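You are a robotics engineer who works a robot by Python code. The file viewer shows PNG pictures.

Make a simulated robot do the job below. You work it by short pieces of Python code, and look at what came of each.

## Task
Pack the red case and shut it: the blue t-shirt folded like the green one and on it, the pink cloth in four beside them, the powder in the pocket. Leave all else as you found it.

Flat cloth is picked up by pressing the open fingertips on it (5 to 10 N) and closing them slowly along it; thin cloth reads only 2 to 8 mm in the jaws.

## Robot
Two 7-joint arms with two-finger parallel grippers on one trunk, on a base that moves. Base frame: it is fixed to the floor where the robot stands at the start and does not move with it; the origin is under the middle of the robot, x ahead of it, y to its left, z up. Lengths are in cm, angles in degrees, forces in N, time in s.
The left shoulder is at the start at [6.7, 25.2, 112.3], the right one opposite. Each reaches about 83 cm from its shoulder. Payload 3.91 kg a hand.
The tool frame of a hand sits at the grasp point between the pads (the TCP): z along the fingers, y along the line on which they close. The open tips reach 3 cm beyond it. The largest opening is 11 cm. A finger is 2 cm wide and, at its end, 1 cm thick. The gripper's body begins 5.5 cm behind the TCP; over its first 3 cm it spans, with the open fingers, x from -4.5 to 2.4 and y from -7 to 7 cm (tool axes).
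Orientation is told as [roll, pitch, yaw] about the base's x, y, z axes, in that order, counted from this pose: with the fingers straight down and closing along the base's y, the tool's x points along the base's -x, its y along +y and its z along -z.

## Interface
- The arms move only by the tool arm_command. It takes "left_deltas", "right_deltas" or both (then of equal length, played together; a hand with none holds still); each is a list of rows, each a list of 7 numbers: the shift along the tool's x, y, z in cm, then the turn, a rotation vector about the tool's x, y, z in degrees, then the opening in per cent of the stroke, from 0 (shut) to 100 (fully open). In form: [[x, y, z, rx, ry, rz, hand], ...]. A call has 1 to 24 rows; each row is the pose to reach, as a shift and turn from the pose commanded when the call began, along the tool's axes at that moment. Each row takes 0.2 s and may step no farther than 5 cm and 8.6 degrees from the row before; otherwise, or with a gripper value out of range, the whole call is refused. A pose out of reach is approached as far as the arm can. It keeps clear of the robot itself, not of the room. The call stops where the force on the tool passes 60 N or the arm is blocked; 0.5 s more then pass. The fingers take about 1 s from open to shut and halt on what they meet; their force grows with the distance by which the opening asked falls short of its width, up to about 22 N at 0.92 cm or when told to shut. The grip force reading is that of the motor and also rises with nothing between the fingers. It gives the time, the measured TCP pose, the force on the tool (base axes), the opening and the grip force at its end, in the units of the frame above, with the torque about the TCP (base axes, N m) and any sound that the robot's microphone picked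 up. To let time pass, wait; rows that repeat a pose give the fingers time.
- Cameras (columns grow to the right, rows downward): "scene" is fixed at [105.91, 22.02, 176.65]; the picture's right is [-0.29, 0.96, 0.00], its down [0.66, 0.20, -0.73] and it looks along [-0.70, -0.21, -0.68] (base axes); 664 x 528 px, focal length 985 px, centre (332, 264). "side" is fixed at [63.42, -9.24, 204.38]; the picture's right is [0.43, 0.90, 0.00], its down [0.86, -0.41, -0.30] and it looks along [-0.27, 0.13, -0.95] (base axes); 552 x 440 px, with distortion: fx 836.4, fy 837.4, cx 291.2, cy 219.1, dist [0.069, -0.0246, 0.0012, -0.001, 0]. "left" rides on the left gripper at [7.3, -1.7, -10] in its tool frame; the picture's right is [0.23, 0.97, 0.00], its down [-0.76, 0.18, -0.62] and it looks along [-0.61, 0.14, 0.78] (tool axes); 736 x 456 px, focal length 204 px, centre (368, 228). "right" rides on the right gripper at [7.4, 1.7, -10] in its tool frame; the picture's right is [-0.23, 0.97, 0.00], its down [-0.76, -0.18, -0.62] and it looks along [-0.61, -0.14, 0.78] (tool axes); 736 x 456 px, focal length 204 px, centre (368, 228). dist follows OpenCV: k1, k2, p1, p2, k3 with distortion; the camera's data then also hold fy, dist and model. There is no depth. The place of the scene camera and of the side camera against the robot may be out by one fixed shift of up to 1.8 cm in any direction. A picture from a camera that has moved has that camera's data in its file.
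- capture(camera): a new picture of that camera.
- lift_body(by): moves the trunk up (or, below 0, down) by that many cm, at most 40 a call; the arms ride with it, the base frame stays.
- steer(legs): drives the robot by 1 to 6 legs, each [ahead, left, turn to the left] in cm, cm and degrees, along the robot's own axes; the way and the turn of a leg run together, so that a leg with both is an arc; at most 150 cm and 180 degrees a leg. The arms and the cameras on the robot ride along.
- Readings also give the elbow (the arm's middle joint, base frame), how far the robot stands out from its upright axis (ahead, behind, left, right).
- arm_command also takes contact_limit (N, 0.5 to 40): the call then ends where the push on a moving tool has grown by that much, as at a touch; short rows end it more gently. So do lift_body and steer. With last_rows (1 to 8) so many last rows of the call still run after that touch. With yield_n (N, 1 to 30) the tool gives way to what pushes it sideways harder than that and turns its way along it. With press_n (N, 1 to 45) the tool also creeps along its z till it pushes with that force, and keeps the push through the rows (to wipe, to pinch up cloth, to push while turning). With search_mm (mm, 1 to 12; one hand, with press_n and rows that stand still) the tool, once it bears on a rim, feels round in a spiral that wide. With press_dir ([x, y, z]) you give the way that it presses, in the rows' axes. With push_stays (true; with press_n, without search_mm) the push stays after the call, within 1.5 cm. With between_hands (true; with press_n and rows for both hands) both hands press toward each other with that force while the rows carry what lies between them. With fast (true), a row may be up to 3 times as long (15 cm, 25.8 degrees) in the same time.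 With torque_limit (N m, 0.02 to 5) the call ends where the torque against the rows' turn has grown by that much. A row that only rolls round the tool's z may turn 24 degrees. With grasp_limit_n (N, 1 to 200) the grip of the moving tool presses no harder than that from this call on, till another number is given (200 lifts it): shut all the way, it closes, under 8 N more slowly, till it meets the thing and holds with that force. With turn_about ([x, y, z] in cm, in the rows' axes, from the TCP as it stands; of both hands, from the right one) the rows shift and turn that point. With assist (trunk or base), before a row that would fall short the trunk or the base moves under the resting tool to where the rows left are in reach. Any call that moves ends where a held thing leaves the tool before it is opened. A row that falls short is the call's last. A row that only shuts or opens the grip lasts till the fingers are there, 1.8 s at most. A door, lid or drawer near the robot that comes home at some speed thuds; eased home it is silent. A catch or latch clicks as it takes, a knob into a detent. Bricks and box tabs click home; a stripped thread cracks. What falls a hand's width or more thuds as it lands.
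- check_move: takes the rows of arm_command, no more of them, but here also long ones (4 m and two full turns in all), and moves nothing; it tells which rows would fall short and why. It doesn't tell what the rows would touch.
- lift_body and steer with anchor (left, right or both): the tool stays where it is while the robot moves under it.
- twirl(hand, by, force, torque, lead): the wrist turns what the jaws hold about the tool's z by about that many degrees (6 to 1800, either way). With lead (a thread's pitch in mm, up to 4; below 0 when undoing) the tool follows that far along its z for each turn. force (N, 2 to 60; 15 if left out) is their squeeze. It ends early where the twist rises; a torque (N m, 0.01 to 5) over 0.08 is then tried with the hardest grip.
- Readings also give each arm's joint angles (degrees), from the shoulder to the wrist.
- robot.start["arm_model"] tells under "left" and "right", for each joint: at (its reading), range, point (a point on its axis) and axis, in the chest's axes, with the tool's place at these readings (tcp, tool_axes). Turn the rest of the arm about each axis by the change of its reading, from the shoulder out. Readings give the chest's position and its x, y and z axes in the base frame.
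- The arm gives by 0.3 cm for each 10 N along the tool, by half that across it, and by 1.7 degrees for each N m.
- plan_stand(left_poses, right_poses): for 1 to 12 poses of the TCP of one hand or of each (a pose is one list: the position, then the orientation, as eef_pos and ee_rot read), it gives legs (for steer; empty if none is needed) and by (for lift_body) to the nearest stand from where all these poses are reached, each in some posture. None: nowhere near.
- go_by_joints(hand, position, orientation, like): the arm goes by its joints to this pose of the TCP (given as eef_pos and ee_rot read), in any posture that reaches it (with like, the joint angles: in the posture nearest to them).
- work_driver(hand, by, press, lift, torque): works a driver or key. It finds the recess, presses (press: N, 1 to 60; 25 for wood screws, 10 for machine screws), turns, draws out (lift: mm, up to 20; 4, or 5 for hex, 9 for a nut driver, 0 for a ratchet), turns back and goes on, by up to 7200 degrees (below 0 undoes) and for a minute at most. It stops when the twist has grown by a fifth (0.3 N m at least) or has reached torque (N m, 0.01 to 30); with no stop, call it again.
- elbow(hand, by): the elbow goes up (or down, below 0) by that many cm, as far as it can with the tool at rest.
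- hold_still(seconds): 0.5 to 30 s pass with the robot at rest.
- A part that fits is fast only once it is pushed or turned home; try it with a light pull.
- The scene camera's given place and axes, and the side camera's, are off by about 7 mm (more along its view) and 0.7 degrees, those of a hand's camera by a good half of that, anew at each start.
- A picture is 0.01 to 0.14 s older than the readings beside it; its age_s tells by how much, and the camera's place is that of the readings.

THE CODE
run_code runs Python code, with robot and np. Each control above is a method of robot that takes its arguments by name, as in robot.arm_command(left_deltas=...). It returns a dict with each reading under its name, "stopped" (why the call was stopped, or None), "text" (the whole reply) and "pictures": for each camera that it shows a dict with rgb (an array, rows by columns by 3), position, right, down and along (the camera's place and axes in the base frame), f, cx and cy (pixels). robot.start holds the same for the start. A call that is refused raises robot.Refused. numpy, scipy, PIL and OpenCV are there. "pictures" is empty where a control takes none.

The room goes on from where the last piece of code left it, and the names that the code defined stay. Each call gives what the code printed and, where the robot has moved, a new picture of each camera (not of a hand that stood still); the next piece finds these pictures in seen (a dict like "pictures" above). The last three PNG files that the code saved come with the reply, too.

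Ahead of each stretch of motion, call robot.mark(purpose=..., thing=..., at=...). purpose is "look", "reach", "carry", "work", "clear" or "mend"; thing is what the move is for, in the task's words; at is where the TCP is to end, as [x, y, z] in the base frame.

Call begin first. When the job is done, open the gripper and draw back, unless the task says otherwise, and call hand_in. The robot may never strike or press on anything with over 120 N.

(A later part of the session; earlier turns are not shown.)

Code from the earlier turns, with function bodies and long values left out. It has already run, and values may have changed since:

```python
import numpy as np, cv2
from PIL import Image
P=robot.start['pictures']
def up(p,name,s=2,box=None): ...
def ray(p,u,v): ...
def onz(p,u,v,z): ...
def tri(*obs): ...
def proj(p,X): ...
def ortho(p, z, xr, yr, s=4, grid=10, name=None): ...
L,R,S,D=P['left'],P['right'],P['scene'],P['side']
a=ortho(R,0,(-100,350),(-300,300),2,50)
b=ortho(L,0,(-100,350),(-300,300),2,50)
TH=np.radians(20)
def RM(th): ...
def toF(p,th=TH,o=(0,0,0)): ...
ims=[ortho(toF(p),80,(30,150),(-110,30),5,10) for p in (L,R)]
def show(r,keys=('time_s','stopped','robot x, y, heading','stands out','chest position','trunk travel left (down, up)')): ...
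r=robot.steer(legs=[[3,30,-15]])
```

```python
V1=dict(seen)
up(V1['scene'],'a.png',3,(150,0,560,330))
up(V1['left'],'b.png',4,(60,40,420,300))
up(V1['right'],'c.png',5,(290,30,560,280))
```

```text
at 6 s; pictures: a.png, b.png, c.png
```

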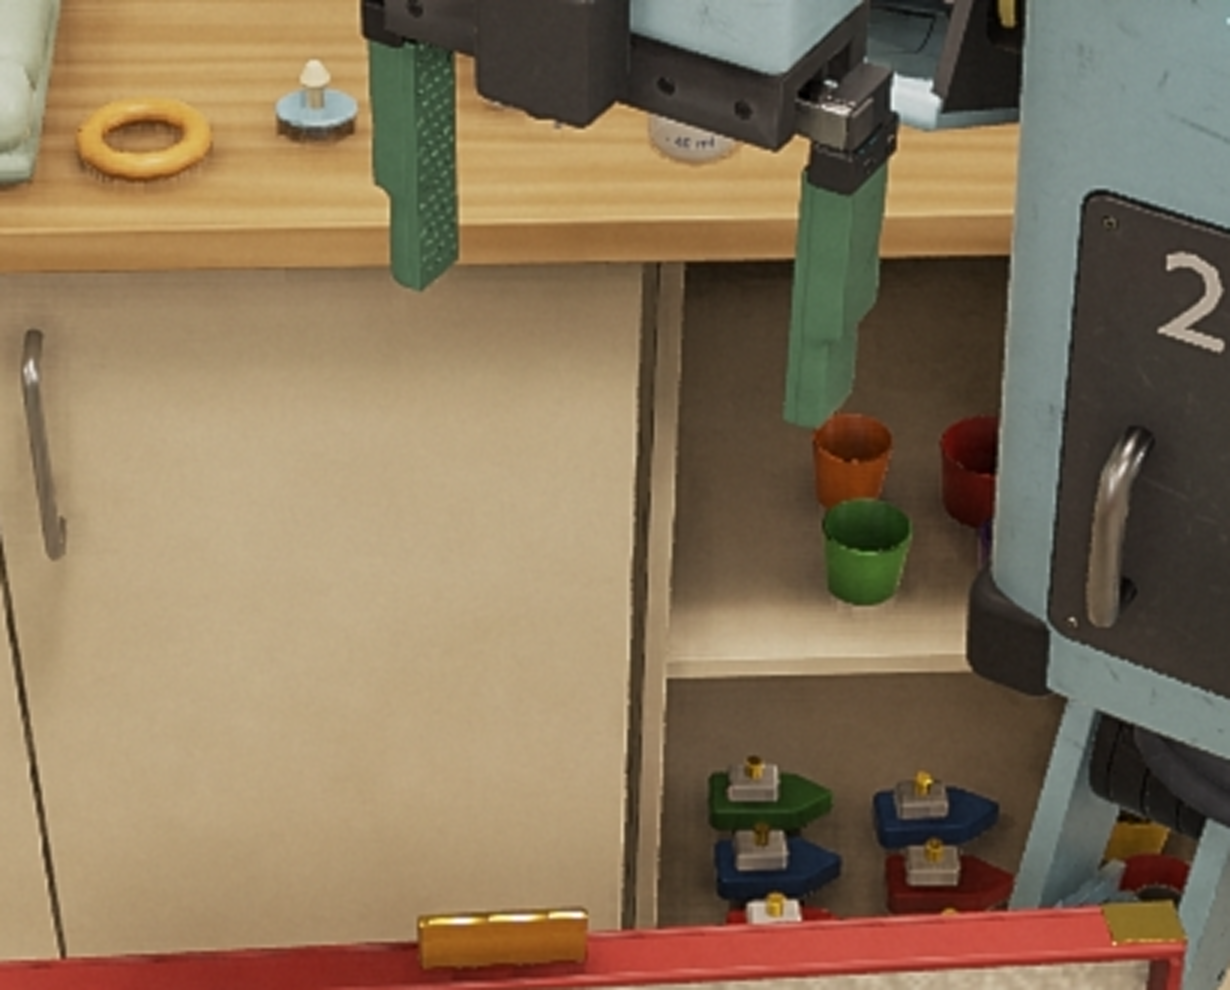

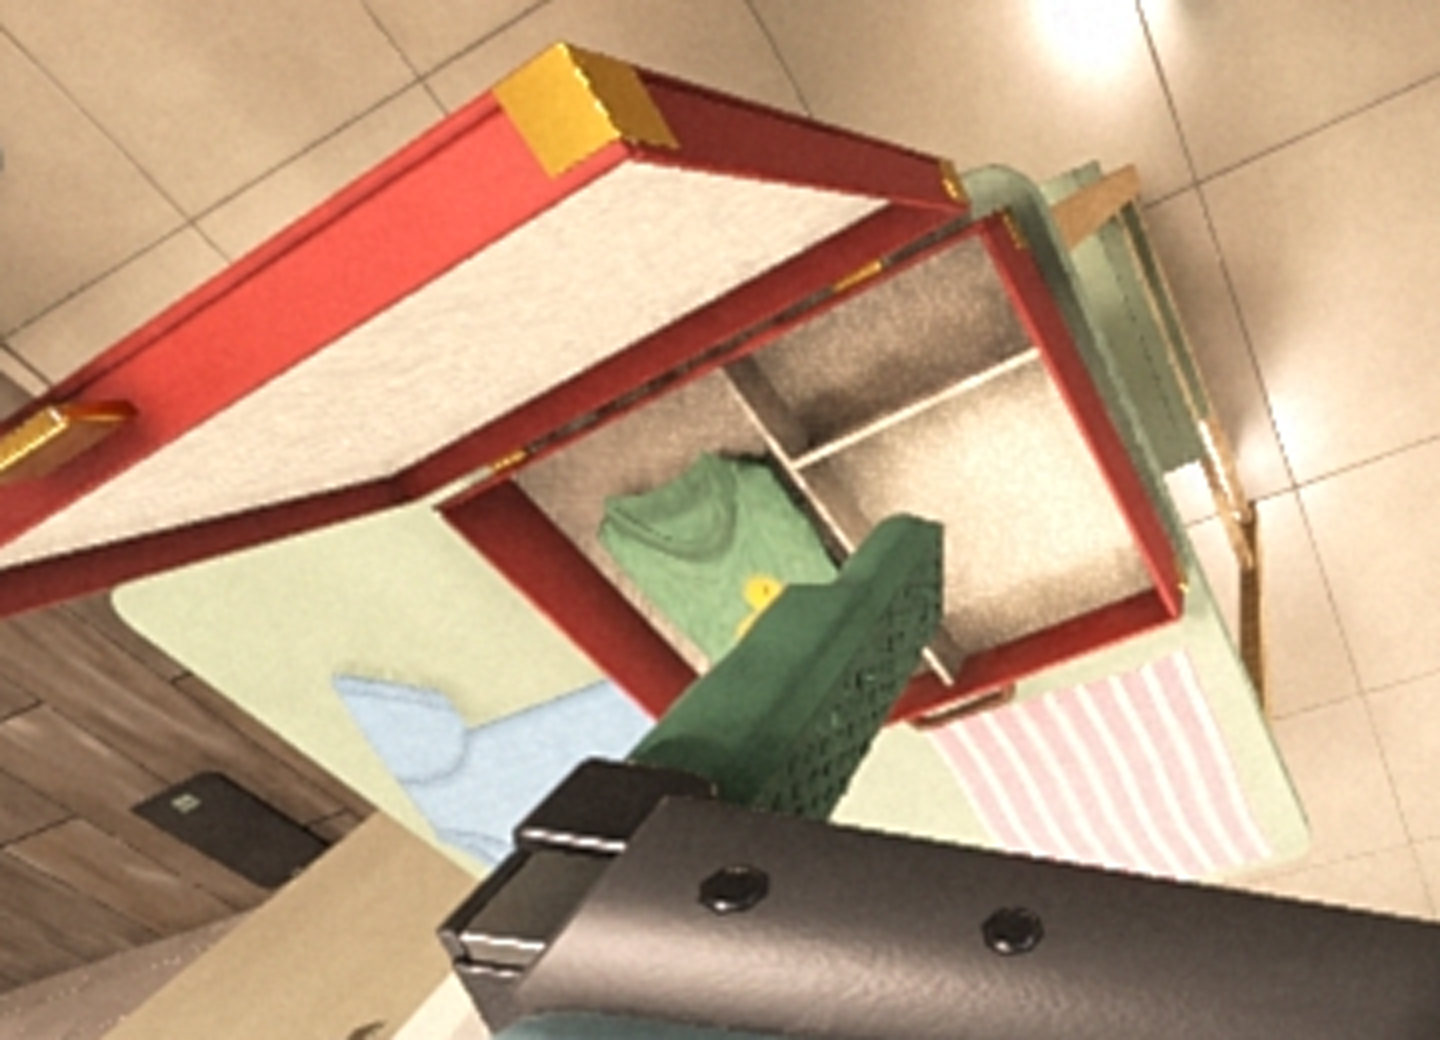

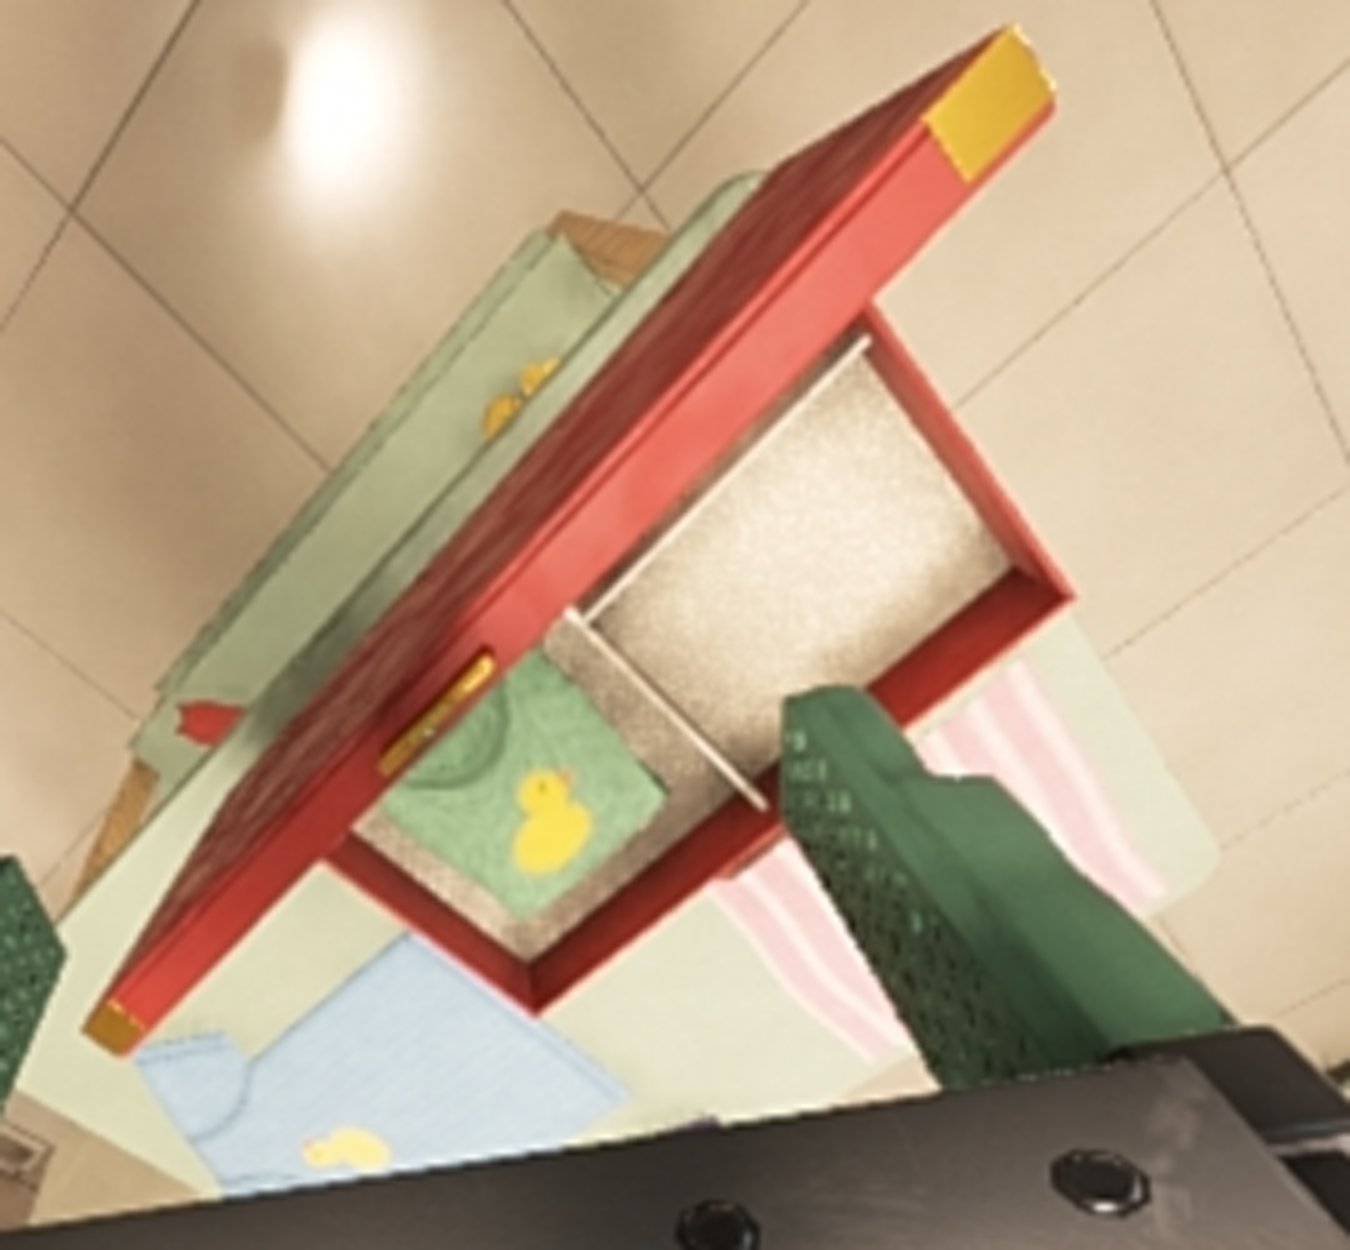

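```python
def rpose(r):
    x,y,h=r['robot x, y, heading'];q=RM(TH).T@np.array([x,y,0]);return np.array([q[0],q[1],h-np.degrees(TH)])
def legs_to(cur,targets):
    out=[];cur=np.array(cur,float)
    for t in targets:
        t=np.array(t,float);dh=(t[2]-cur[2]+180)%360-180;a=np.radians(dh)
        d=(RM(np.radians(cur[2])).T@np.array([t[0]-cur[0],t[1]-cur[1],0]))[:2]
        V=np.eye(2) if abs(a)<1e-6 else np.array([[np.sin(a),-(1-np.cos(a))],[1-np.cos(a),np.sin(a)]])/a
        s=np.linalg.solve(V,d);out.append([round(float(s[0]),2),round(float(s[1]),2),round(float(dh),2)]);cur=t
    return out
def trace(cur,legs,n=4):
    cur=np.array(cur,float)
    for l in legs:
        for i in range(n*10):
            h=np.radians(cur[2]+l[2]/(n*20));cur[:2]+=(RM(h)@np.array([l[0],l[1],0]))[:2]/(n*10);cur[2]+=l[2]/(n*10)
            if i%10==9:
                M=RM(np.radians(cur[2]));f=lambda p:(cur[:2]+(M@np.array([*p,0]))[:2]).round(0)
                print(cur.round(1),'Lelb',f((28,52)),'back',f((-28,15)),f((-28,-15)),'rfoot',f((15,-22)))
cur=rpose(r);print(cur)
lg=legs_to(cur,[(48,44,-68),(88,48,-95)]);print(lg);trace(cur,lg)
r=robot.steer(legs=lg);show(r);print(rpose(r))
```

```text
[ 16.59748374  25.6608658  -34.9       ]
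[[5.3, 36.49, -33.1], [1.97, 40.53, -27.0]]
[ 23.4  31.9 -43.2] Lelb [79. 51.] back [13. 62.] [-7. 40.] rfoot [19.  6.]
[ 31.   37.1 -51.5] Lelb [89. 48.] back [25. 68.] [ 2. 50.] rfoot [23. 12.]
[ 39.2  41.2 -59.7] Lelb [98. 43.] back [38. 73.] [12. 58.] rfoot [28. 17.]
[ 48.  44. -68.] Lelb [107.  38.] back [51. 76.] [24. 64.] rfoot [33. 22.]
[ 57.8  46.8 -74.7] Lelb [115.  33.] back [65. 78.] [36. 70.] rfoot [40. 27.]
[ 67.8  48.4 -81.5] Lelb [123.  28.] back [78. 78.] [49. 74.] rfoot [48. 30.]
[ 77.9  48.8 -88.2] Lelb [131.  22.] back [92. 77.] [62. 76.] rfoot [56. 33.]
[ 88.  48. -95.] Lelb [137.  16.] back [105.  75.] [75. 77.] rfoot [65. 35.]
time_s 13.0
stopped None
robot x, y, heading [66.29, 75.12, -75.0]
stands out [45.0, 28.0, 52.0, 46.0]
chest position [66.28, 76.01, 125.74]
trunk travel left (down, up) [-50.7, 0.7]
left [94.88, 42.16, 125.86] [-0.3, 0.4, -75.0] F [0.3, 0.3, 0.4] gap 11.0 0.1 elb [116.49, 59.8, 131.91]
right [62.71, 31.75, 134.11] [0.0, 0.0, -75.7] F [0.1, 0.2, 0.3] gap 11.0 0.0 elb [35.8, 37.79, 139.01]
[ 87.984777    47.91719437 -95.        ]
at 13 s; pictures: scene, right, left, side
```

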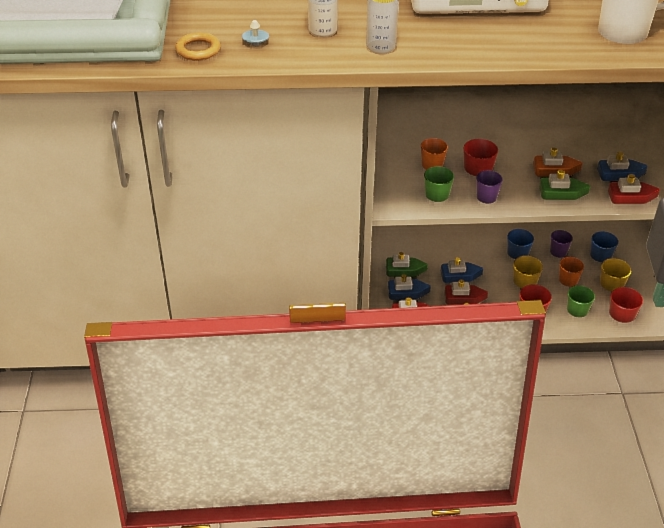

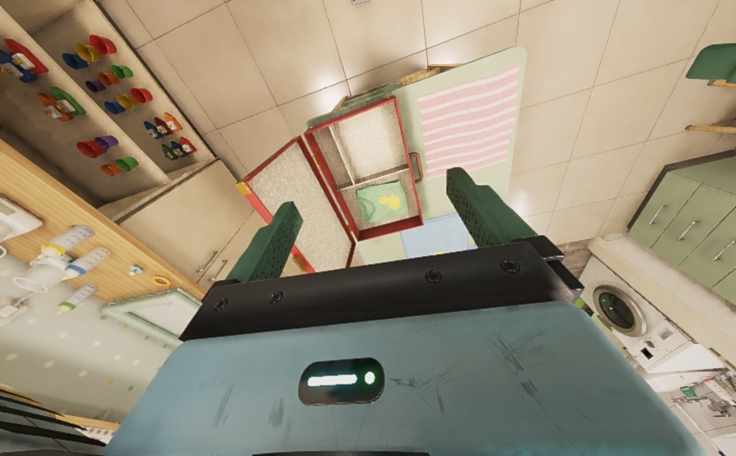

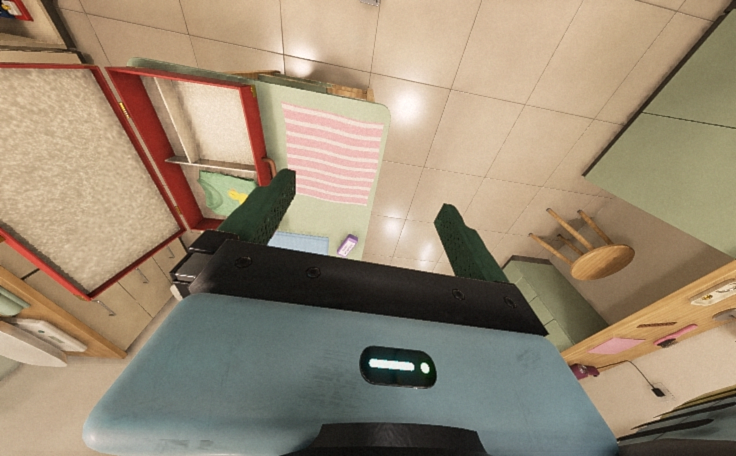

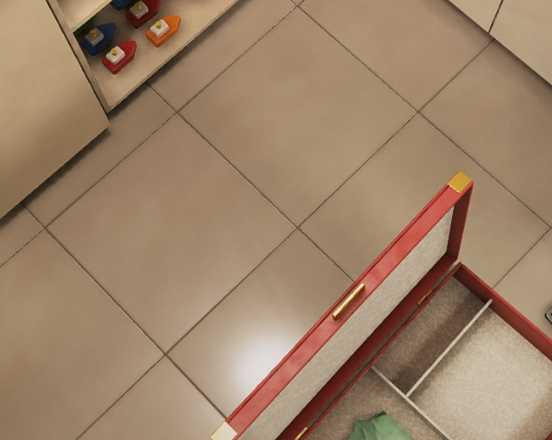

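```python
V2=dict(seen)
up(V2['left'],'a.png',5,(110,50,410,270))
up(V2['right'],'b.png',5,(270,40,550,270))
ims=[ortho(toF(p),0,(0,330),(-220,200),1.6,50) for p in (V2['left'],V2['right'])]
Image.fromarray(np.hstack(ims)).save('c.png')
```

```text
at 13 s; pictures: a.png, b.png, c.png
```

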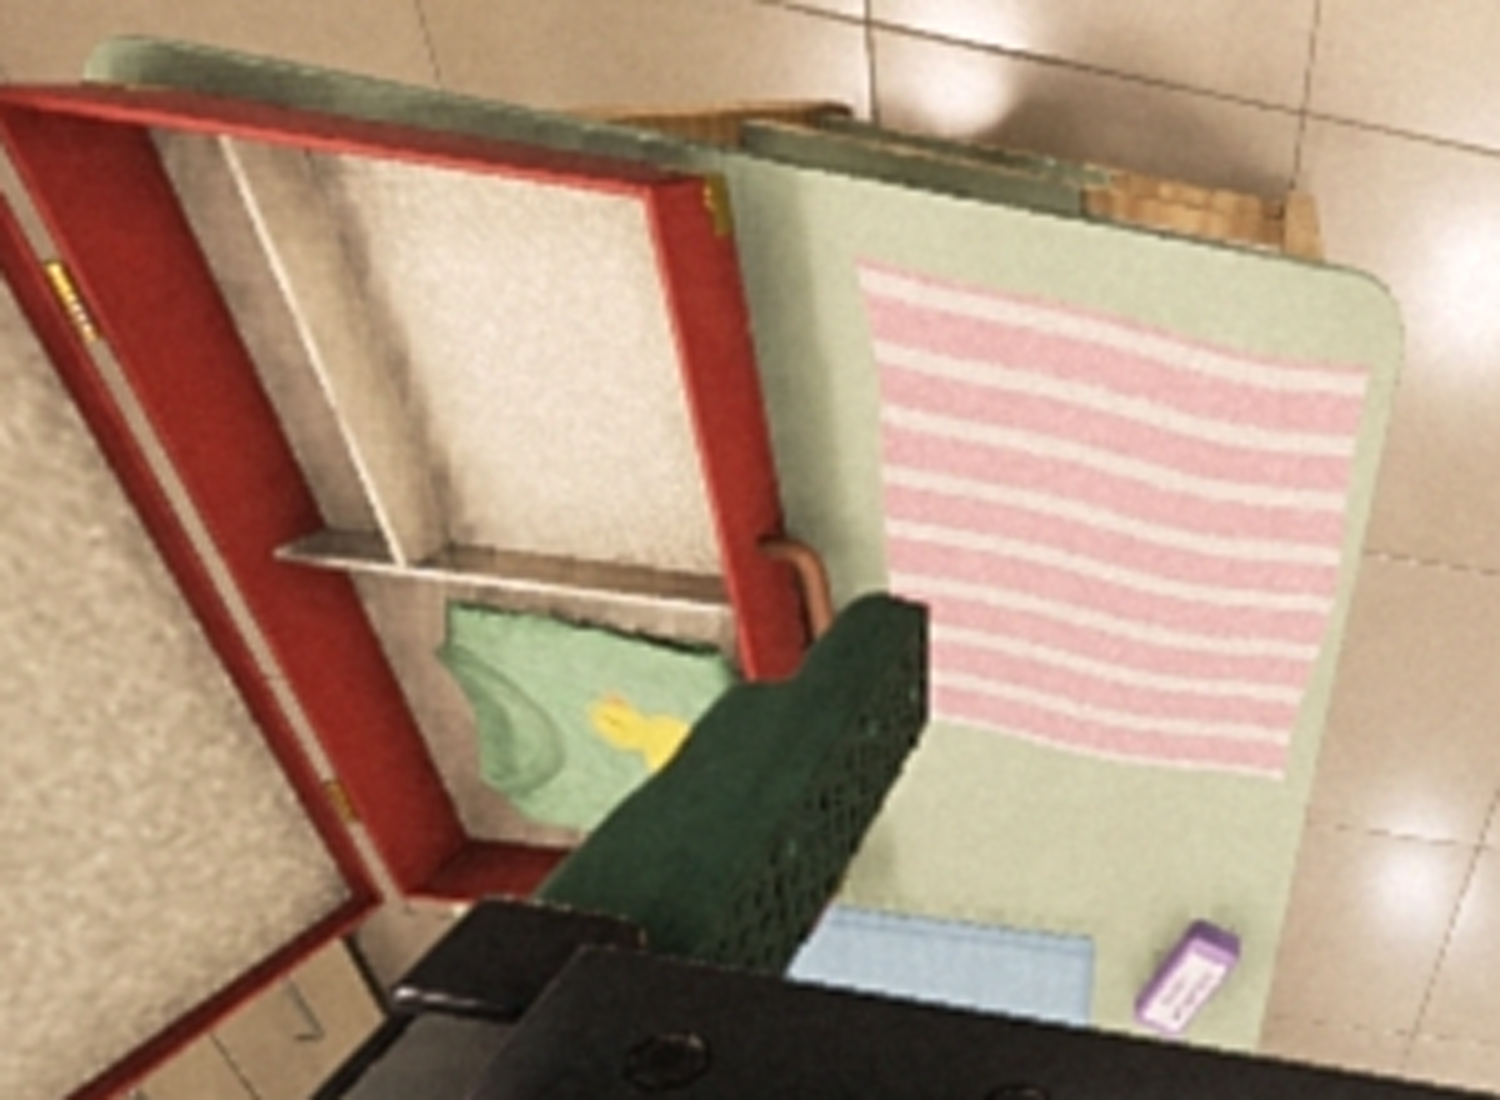

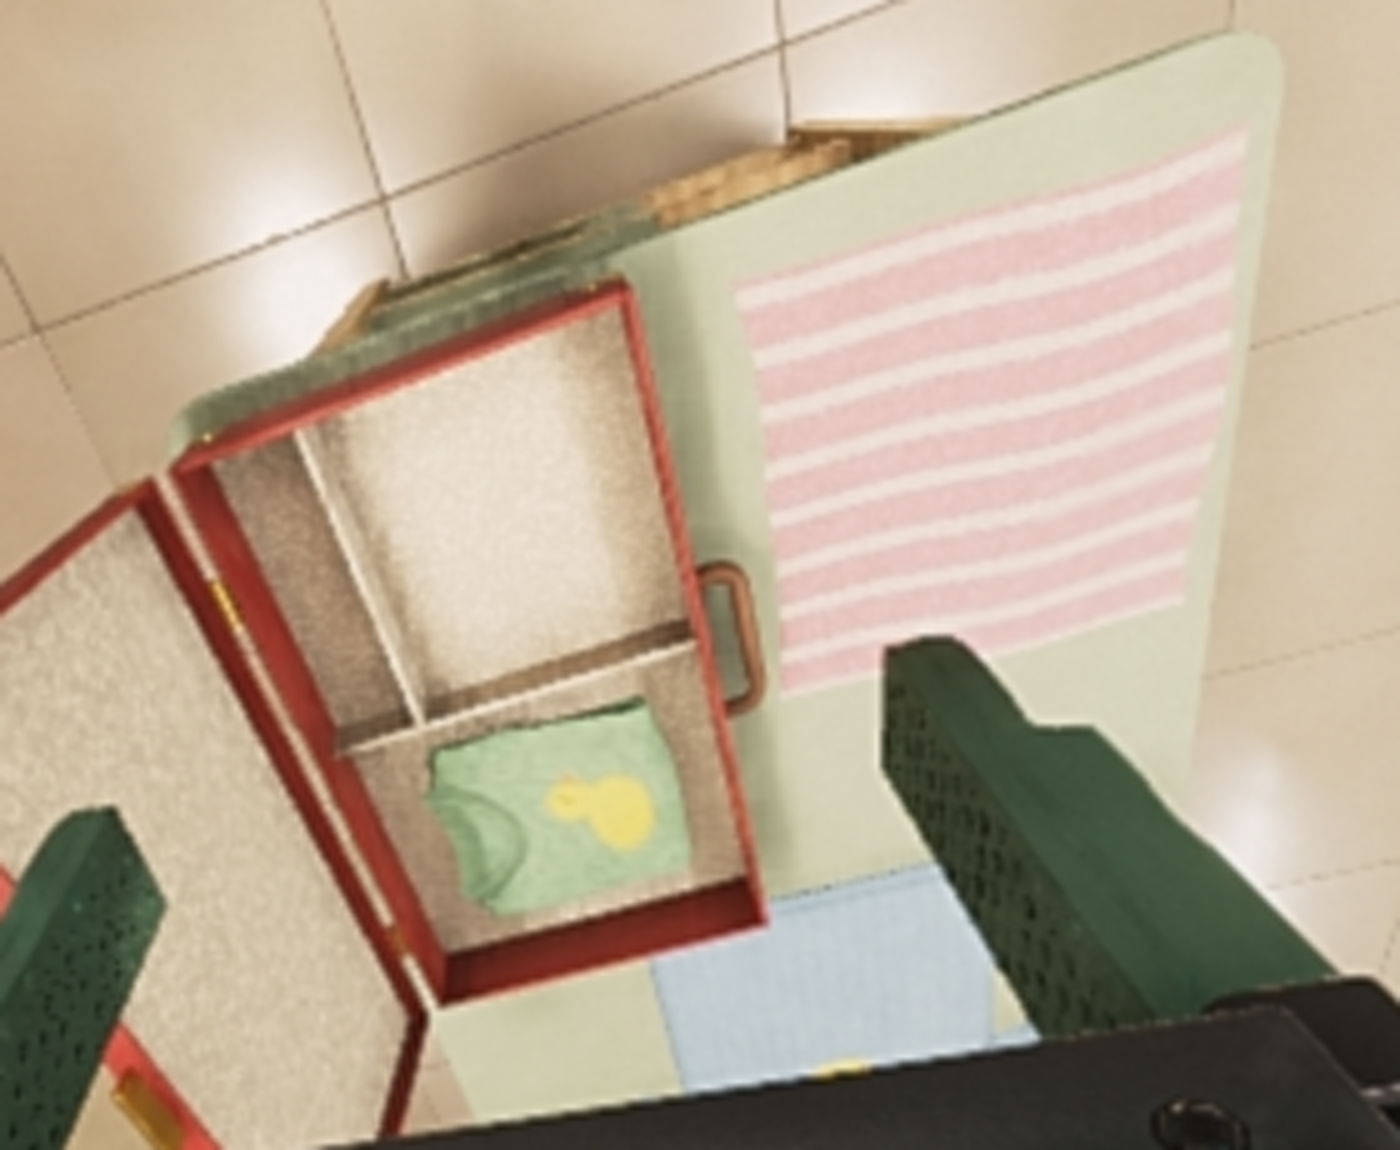

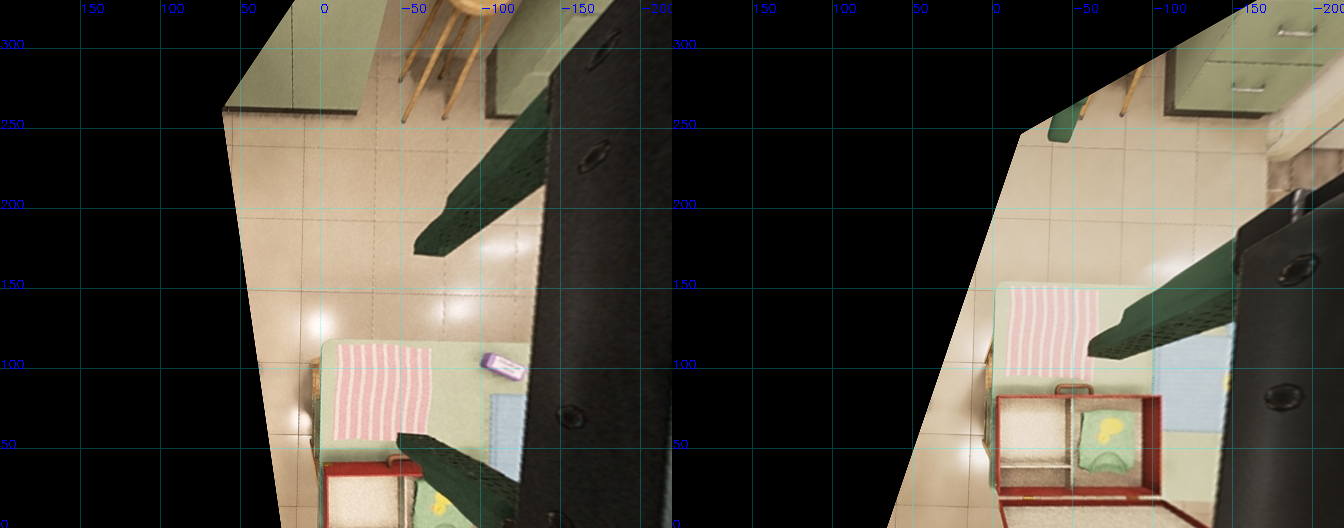

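```python
TH=np.radians(19.3)
l2,r2,l1,r1=[toF(p,TH) for p in (V2['left'],V2['right'],V1['left'],V1['right'])]
def Z(p,x,y,s,o): return (p,o[0]+x/s,o[1]+y/s)
zl2=lambda x,y:Z(l2,x,y,5,(110,50));zr2=lambda x,y:Z(r2,x,y,5,(270,40));zl1=lambda x,y:Z(l1,x,y,4,(60,40));zr1=lambda x,y:Z(r1,x,y,5,(290,30))
print('A',tri(zl2(858,258),zr2(735,285),zl1(1185,648)))
print('B',tri(zl2(1370,370),zr2(1248,125),zl1(1272,855),zr1(1167,895)))
print('C',tri(zl2(1283,778),zr2(1182,602),zr1(870,1062)))
print('rim front +v',tri(zl2(655,185),zr2(632,282),zl1(1180,620),zr1(1075,597)))
print('rim back +v',tri(zr2(170,470),zl1(992,215)))
print('rim back -v',tri(zr2(440,1005),zl1(437,510),zl2(402,898)))
print('rim front -v',tri(zr2(768,925),zr1(537,1017)))
print('div junction',tri(zr2(420,725),zl1(795,468),zl2(403,567),zr1(585,622)))
print('div back',tri(zr2(340,752),zl1(722,370),zl2(277,552)))
print('shirt hem corner',tri(zl2(1092,938),zr1(632,1097)))
print('floor corner',tri(zr2(445,955),zl2(470,840),zl1(510,480)))
ims=[ortho(p,80,(40,120),(-80,20),7,10) for p in (l2,r2,l1,r1)]
Image.fromarray(np.vstack([np.hstack(ims[:2]),np.hstack(ims[2:])])).save('a.png')
```

```text
A (array([82.63,  6.24, 78.78]), [0.05, 0.29, 0.25])
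B (array([107.98,   4.99,  79.12]), [0.41, 0.2, 0.71, 0.92])
C (array([107.09, -19.72,  79.33]), [0.57, 0.37, 0.29])
rim front +v (array([77.02,  8.73, 85.74]), [0.08, 0.24, 0.33, 0.49])
rim back +v (array([51.45,  8.57, 85.62]), [0.49, 0.49])
rim back -v (array([ 52.47, -32.71,  85.57]), [0.58, 0.43, 0.22])
rim front -v (array([ 77.13, -32.  ,  86.82]), [0.09, 0.09])
div junction (array([ 58.85, -10.95,  83.44]), [0.59, 0.4, 0.19, 0.32])
div back (array([ 52.54, -11.26,  83.06]), [0.24, 0.27, 0.04])
shirt hem corner (array([ 95.39, -35.96,  78.97]), [0.62, 0.62])
floor corner (array([ 52.72, -32.73,  79.31]), [0.72, 0.25, 0.51])
at 13 s; pictures: a.png
```

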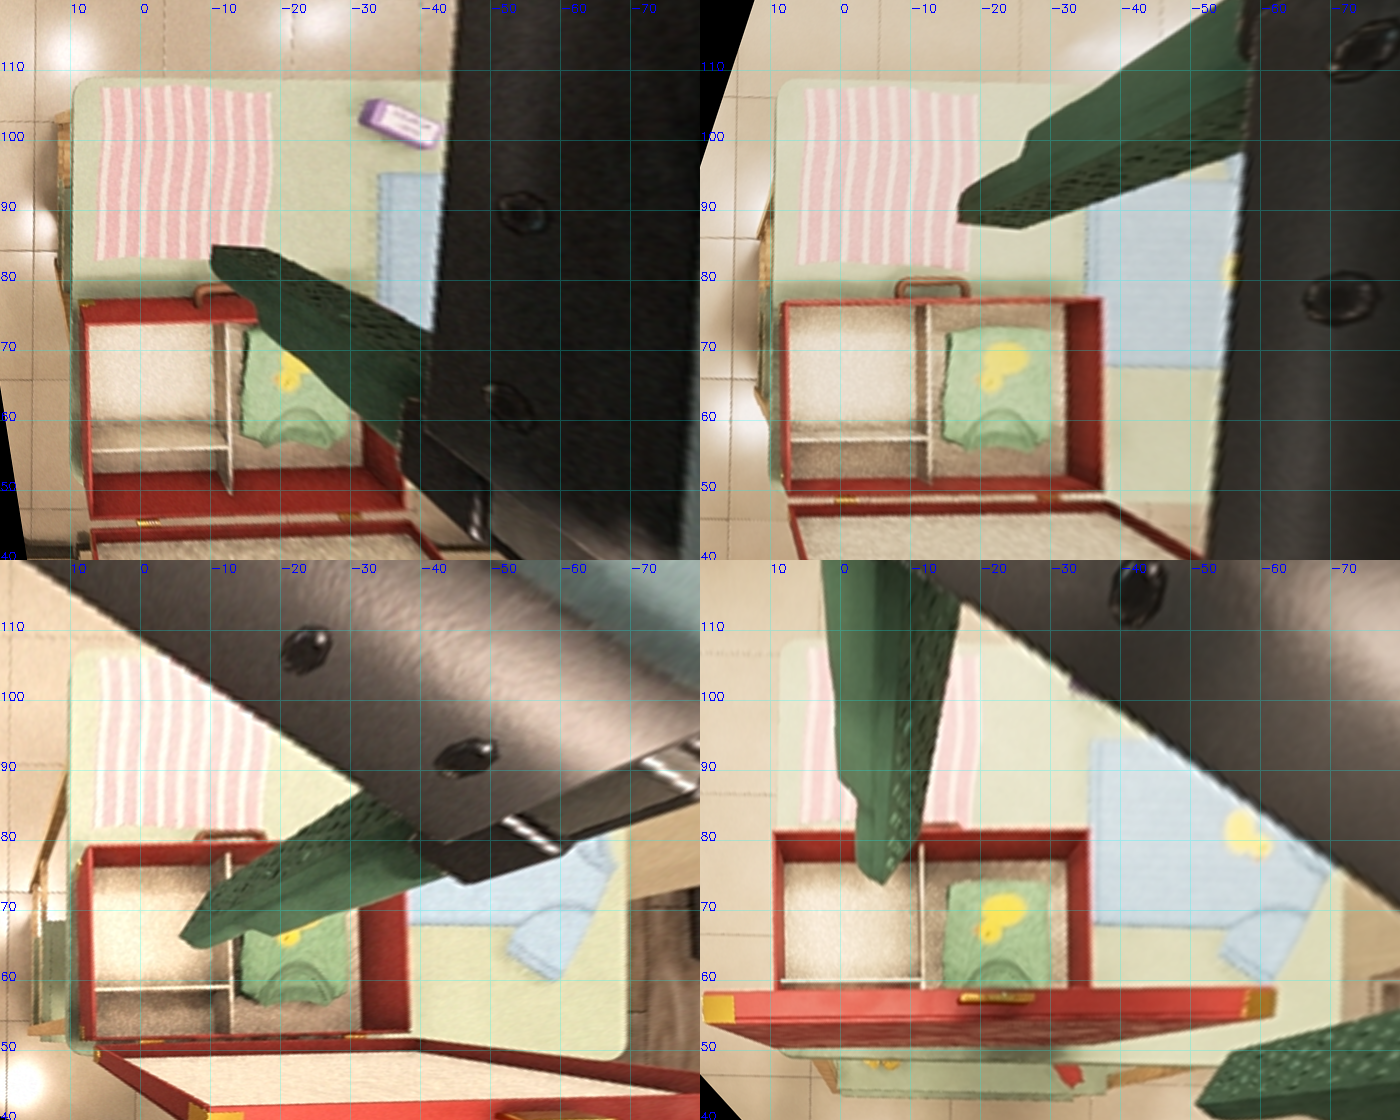

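```python
l0=toF(L,TH);r0=toF(R,TH)
print('door handle root',tri((l0,62,351),(l1,115,325)))
print('door latch',tri((l0,93,355),(l1,143,334)))
for p,u,v in[(l1,155,244),(l1,85,300),(l1,0,368)]: print(onz(p,u,v,0).round(0))
print('pitch',np.degrees(np.arcsin(.1523)))
up(V1['left'],'a.png',4,(0,200,260,456))
print(robot.plan_stand.__doc__, robot.arm_command.__doc__)
print([m for m in dir(robot) if not m.startswith('_')])
```

```text
door handle root (array([ 85.47, -80.66, 102.32]), [0.28, 0.28])
door latch (array([ 97.34, -88.17,  98.88]), [0.44, 0.44])
[ 101. -203.    0.]
[ 135. -367.    0.]
[ 221. -777.    0.]
pitch 8.760238526115598
None None
['Refused', 'start']
at 13 s; pictures: a.png
```

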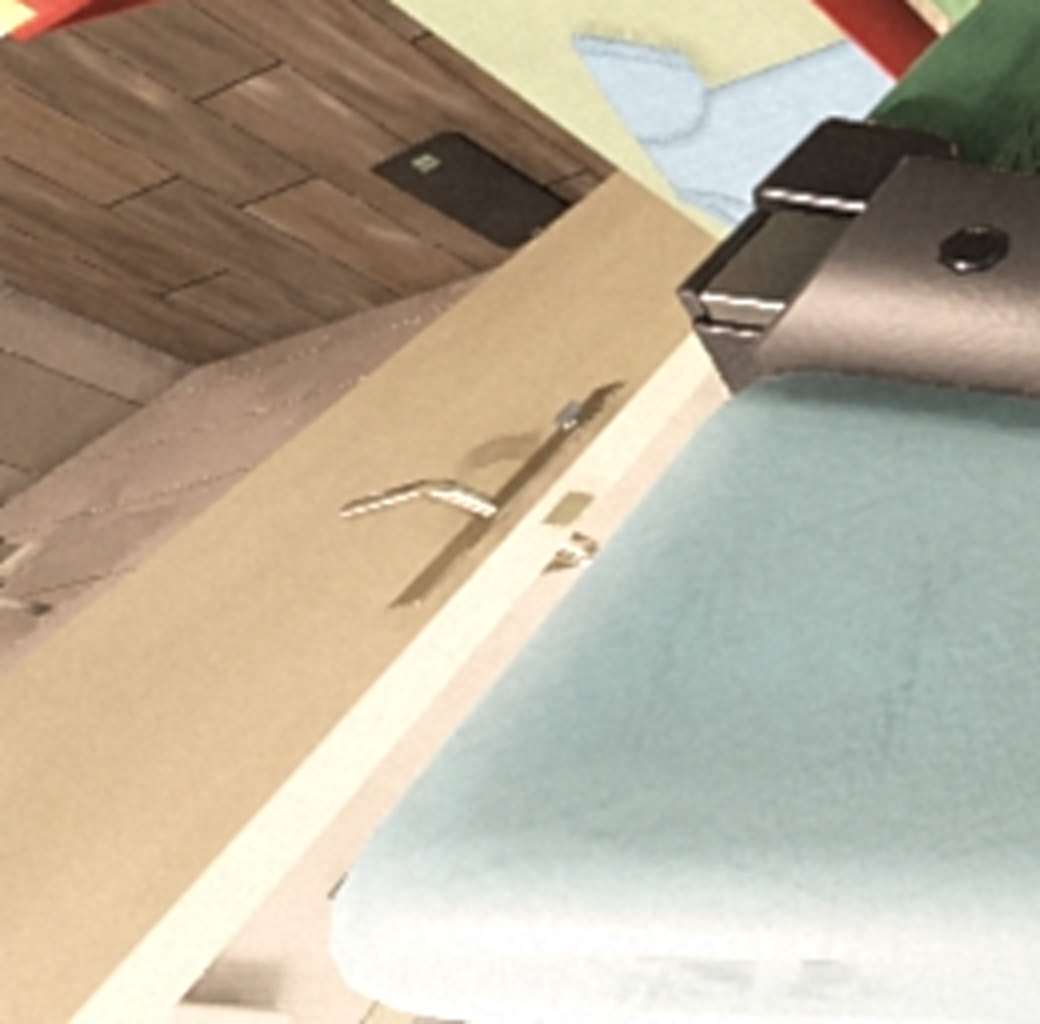

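```python
cur=rpose(r);print(cur)
lg=legs_to(cur,[(130,26,-140),(136,-22,-180)]);print(lg);trace(cur,lg)
robot.mark(purpose='reach',thing='blue t-shirt',at=[105,-9,126])
r=robot.steer(legs=lg);show(r);print(rpose(r))
```

```text
[ 87.39280626  48.98852839 -94.3       ]
[[1.04, 49.71, -45.7], [11.0, 48.13, -40.0]]
[  99.6   46.6 -105.7] Lelb [142.   6.] back [122.  69.] [93. 78.] rfoot [74. 38.]
[ 111.    41.8 -117.1] Lelb [145.  -7.] back [137.  60.] [110.  74.] rfoot [85. 38.]
[ 121.3   34.8 -128.6] Lelb [144. -19.] back [150.  47.] [127.  66.] rfoot [95. 37.]
[ 130.   26. -140.] Lelb [142. -32.] back [161.  33.] [142.  55.] rfoot [104.  33.]
[ 134.6   14.6 -150. ] Lelb [136. -44.] back [166.  16.] [151.  42.] rfoot [111.  26.]
[ 137.2    2.5 -160. ] Lelb [129. -56.] back [169.  -2.] [158.  26.] rfoot [116.  18.]
[ 137.7   -9.8 -170. ] Lelb [119. -66.] back [168. -20.] [163.  10.] rfoot [119.   9.]
[ 136.  -22. -180.] Lelb [108. -74.] back [164. -37.] [164.  -7.] rfoot [121.  -0.]
time_s 22.5
stopped None
robot x, y, heading [134.71, 25.73, -159.4]
stands out [46.0, 28.0, 52.0, 46.0]
chest position [135.89, 26.03, 125.71]
trunk travel left (down, up) [-50.7, 0.7]
left [105.06, -5.81, 125.89] [-0.2, 0.4, -159.3] F [0.3, -0.1, 0.3] gap 11.0 0.0 elb [124.9, -25.6, 131.89]
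right [91.46, 25.16, 134.04] [0.1, 0.0, -160.0] F [0.2, 0.3, 0.2] gap 11.0 0.1 elb [94.78, 52.5, 139.0]
[ 135.64356151  -20.23959536 -178.7       ]
at 22 s; pictures: scene, right, left, side
```

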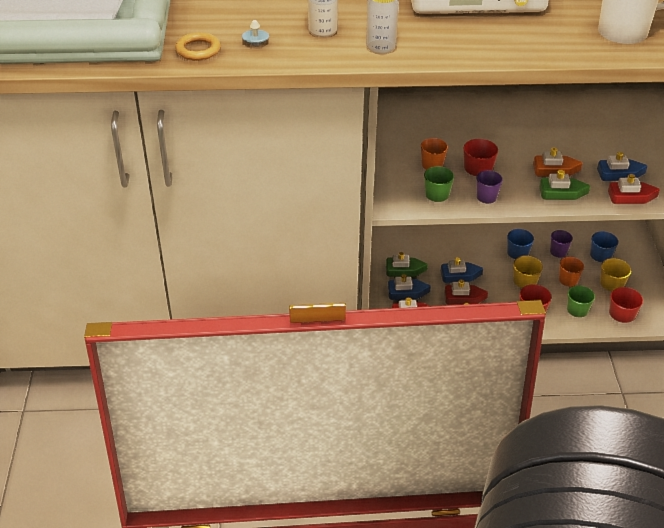

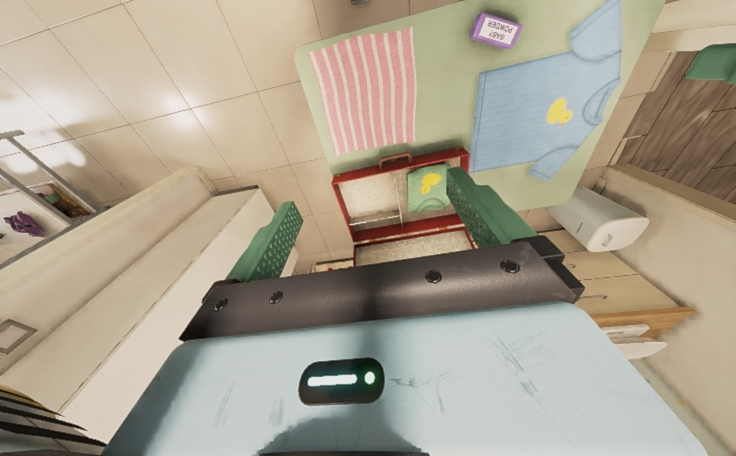

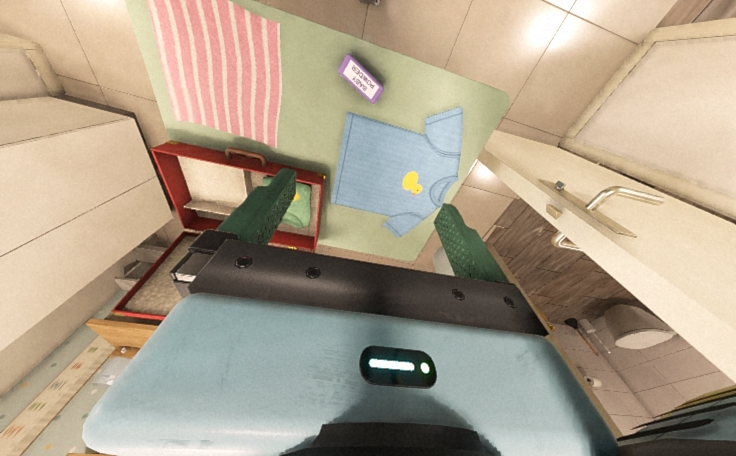

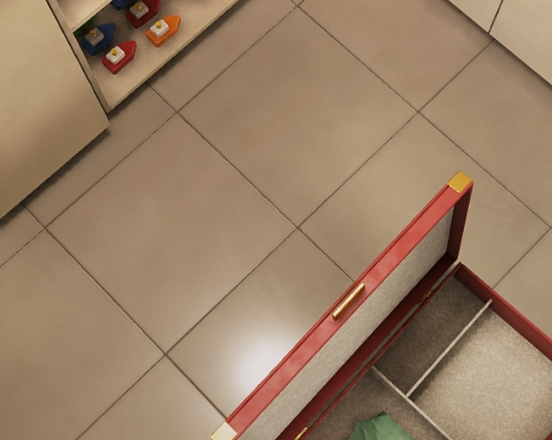

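```python
V3=dict(seen)
THW=TH+np.pi;OW=RM(TH)@np.array([109.,0,0]);MW=RM(THW)
def W(p): return toF(p,THW,OW)
def b2w(x): return MW.T@(np.array(x,float)-OW)
def w2b(x): return MW@np.array(x,float)+OW
l3,r3=W(V3['left']),W(V3['right'])
ims=[ortho(p,79,(-5,65),(-15,80),8,10) for p in (l3,r3)]
Image.fromarray(np.hstack(ims)).save('a.png')
up(V3['left'],'b.png',4,(440,20,736,320))
up(V3['right'],'c.png',5,(400,0,680,230))
print(l3['position'],r3['position'])
```

```text
[  4.60507579  38.37040524 135.86      ] [  6.96842189   8.05562345 144.09      ]
at 22 s; pictures: a.png, b.png, c.png
```

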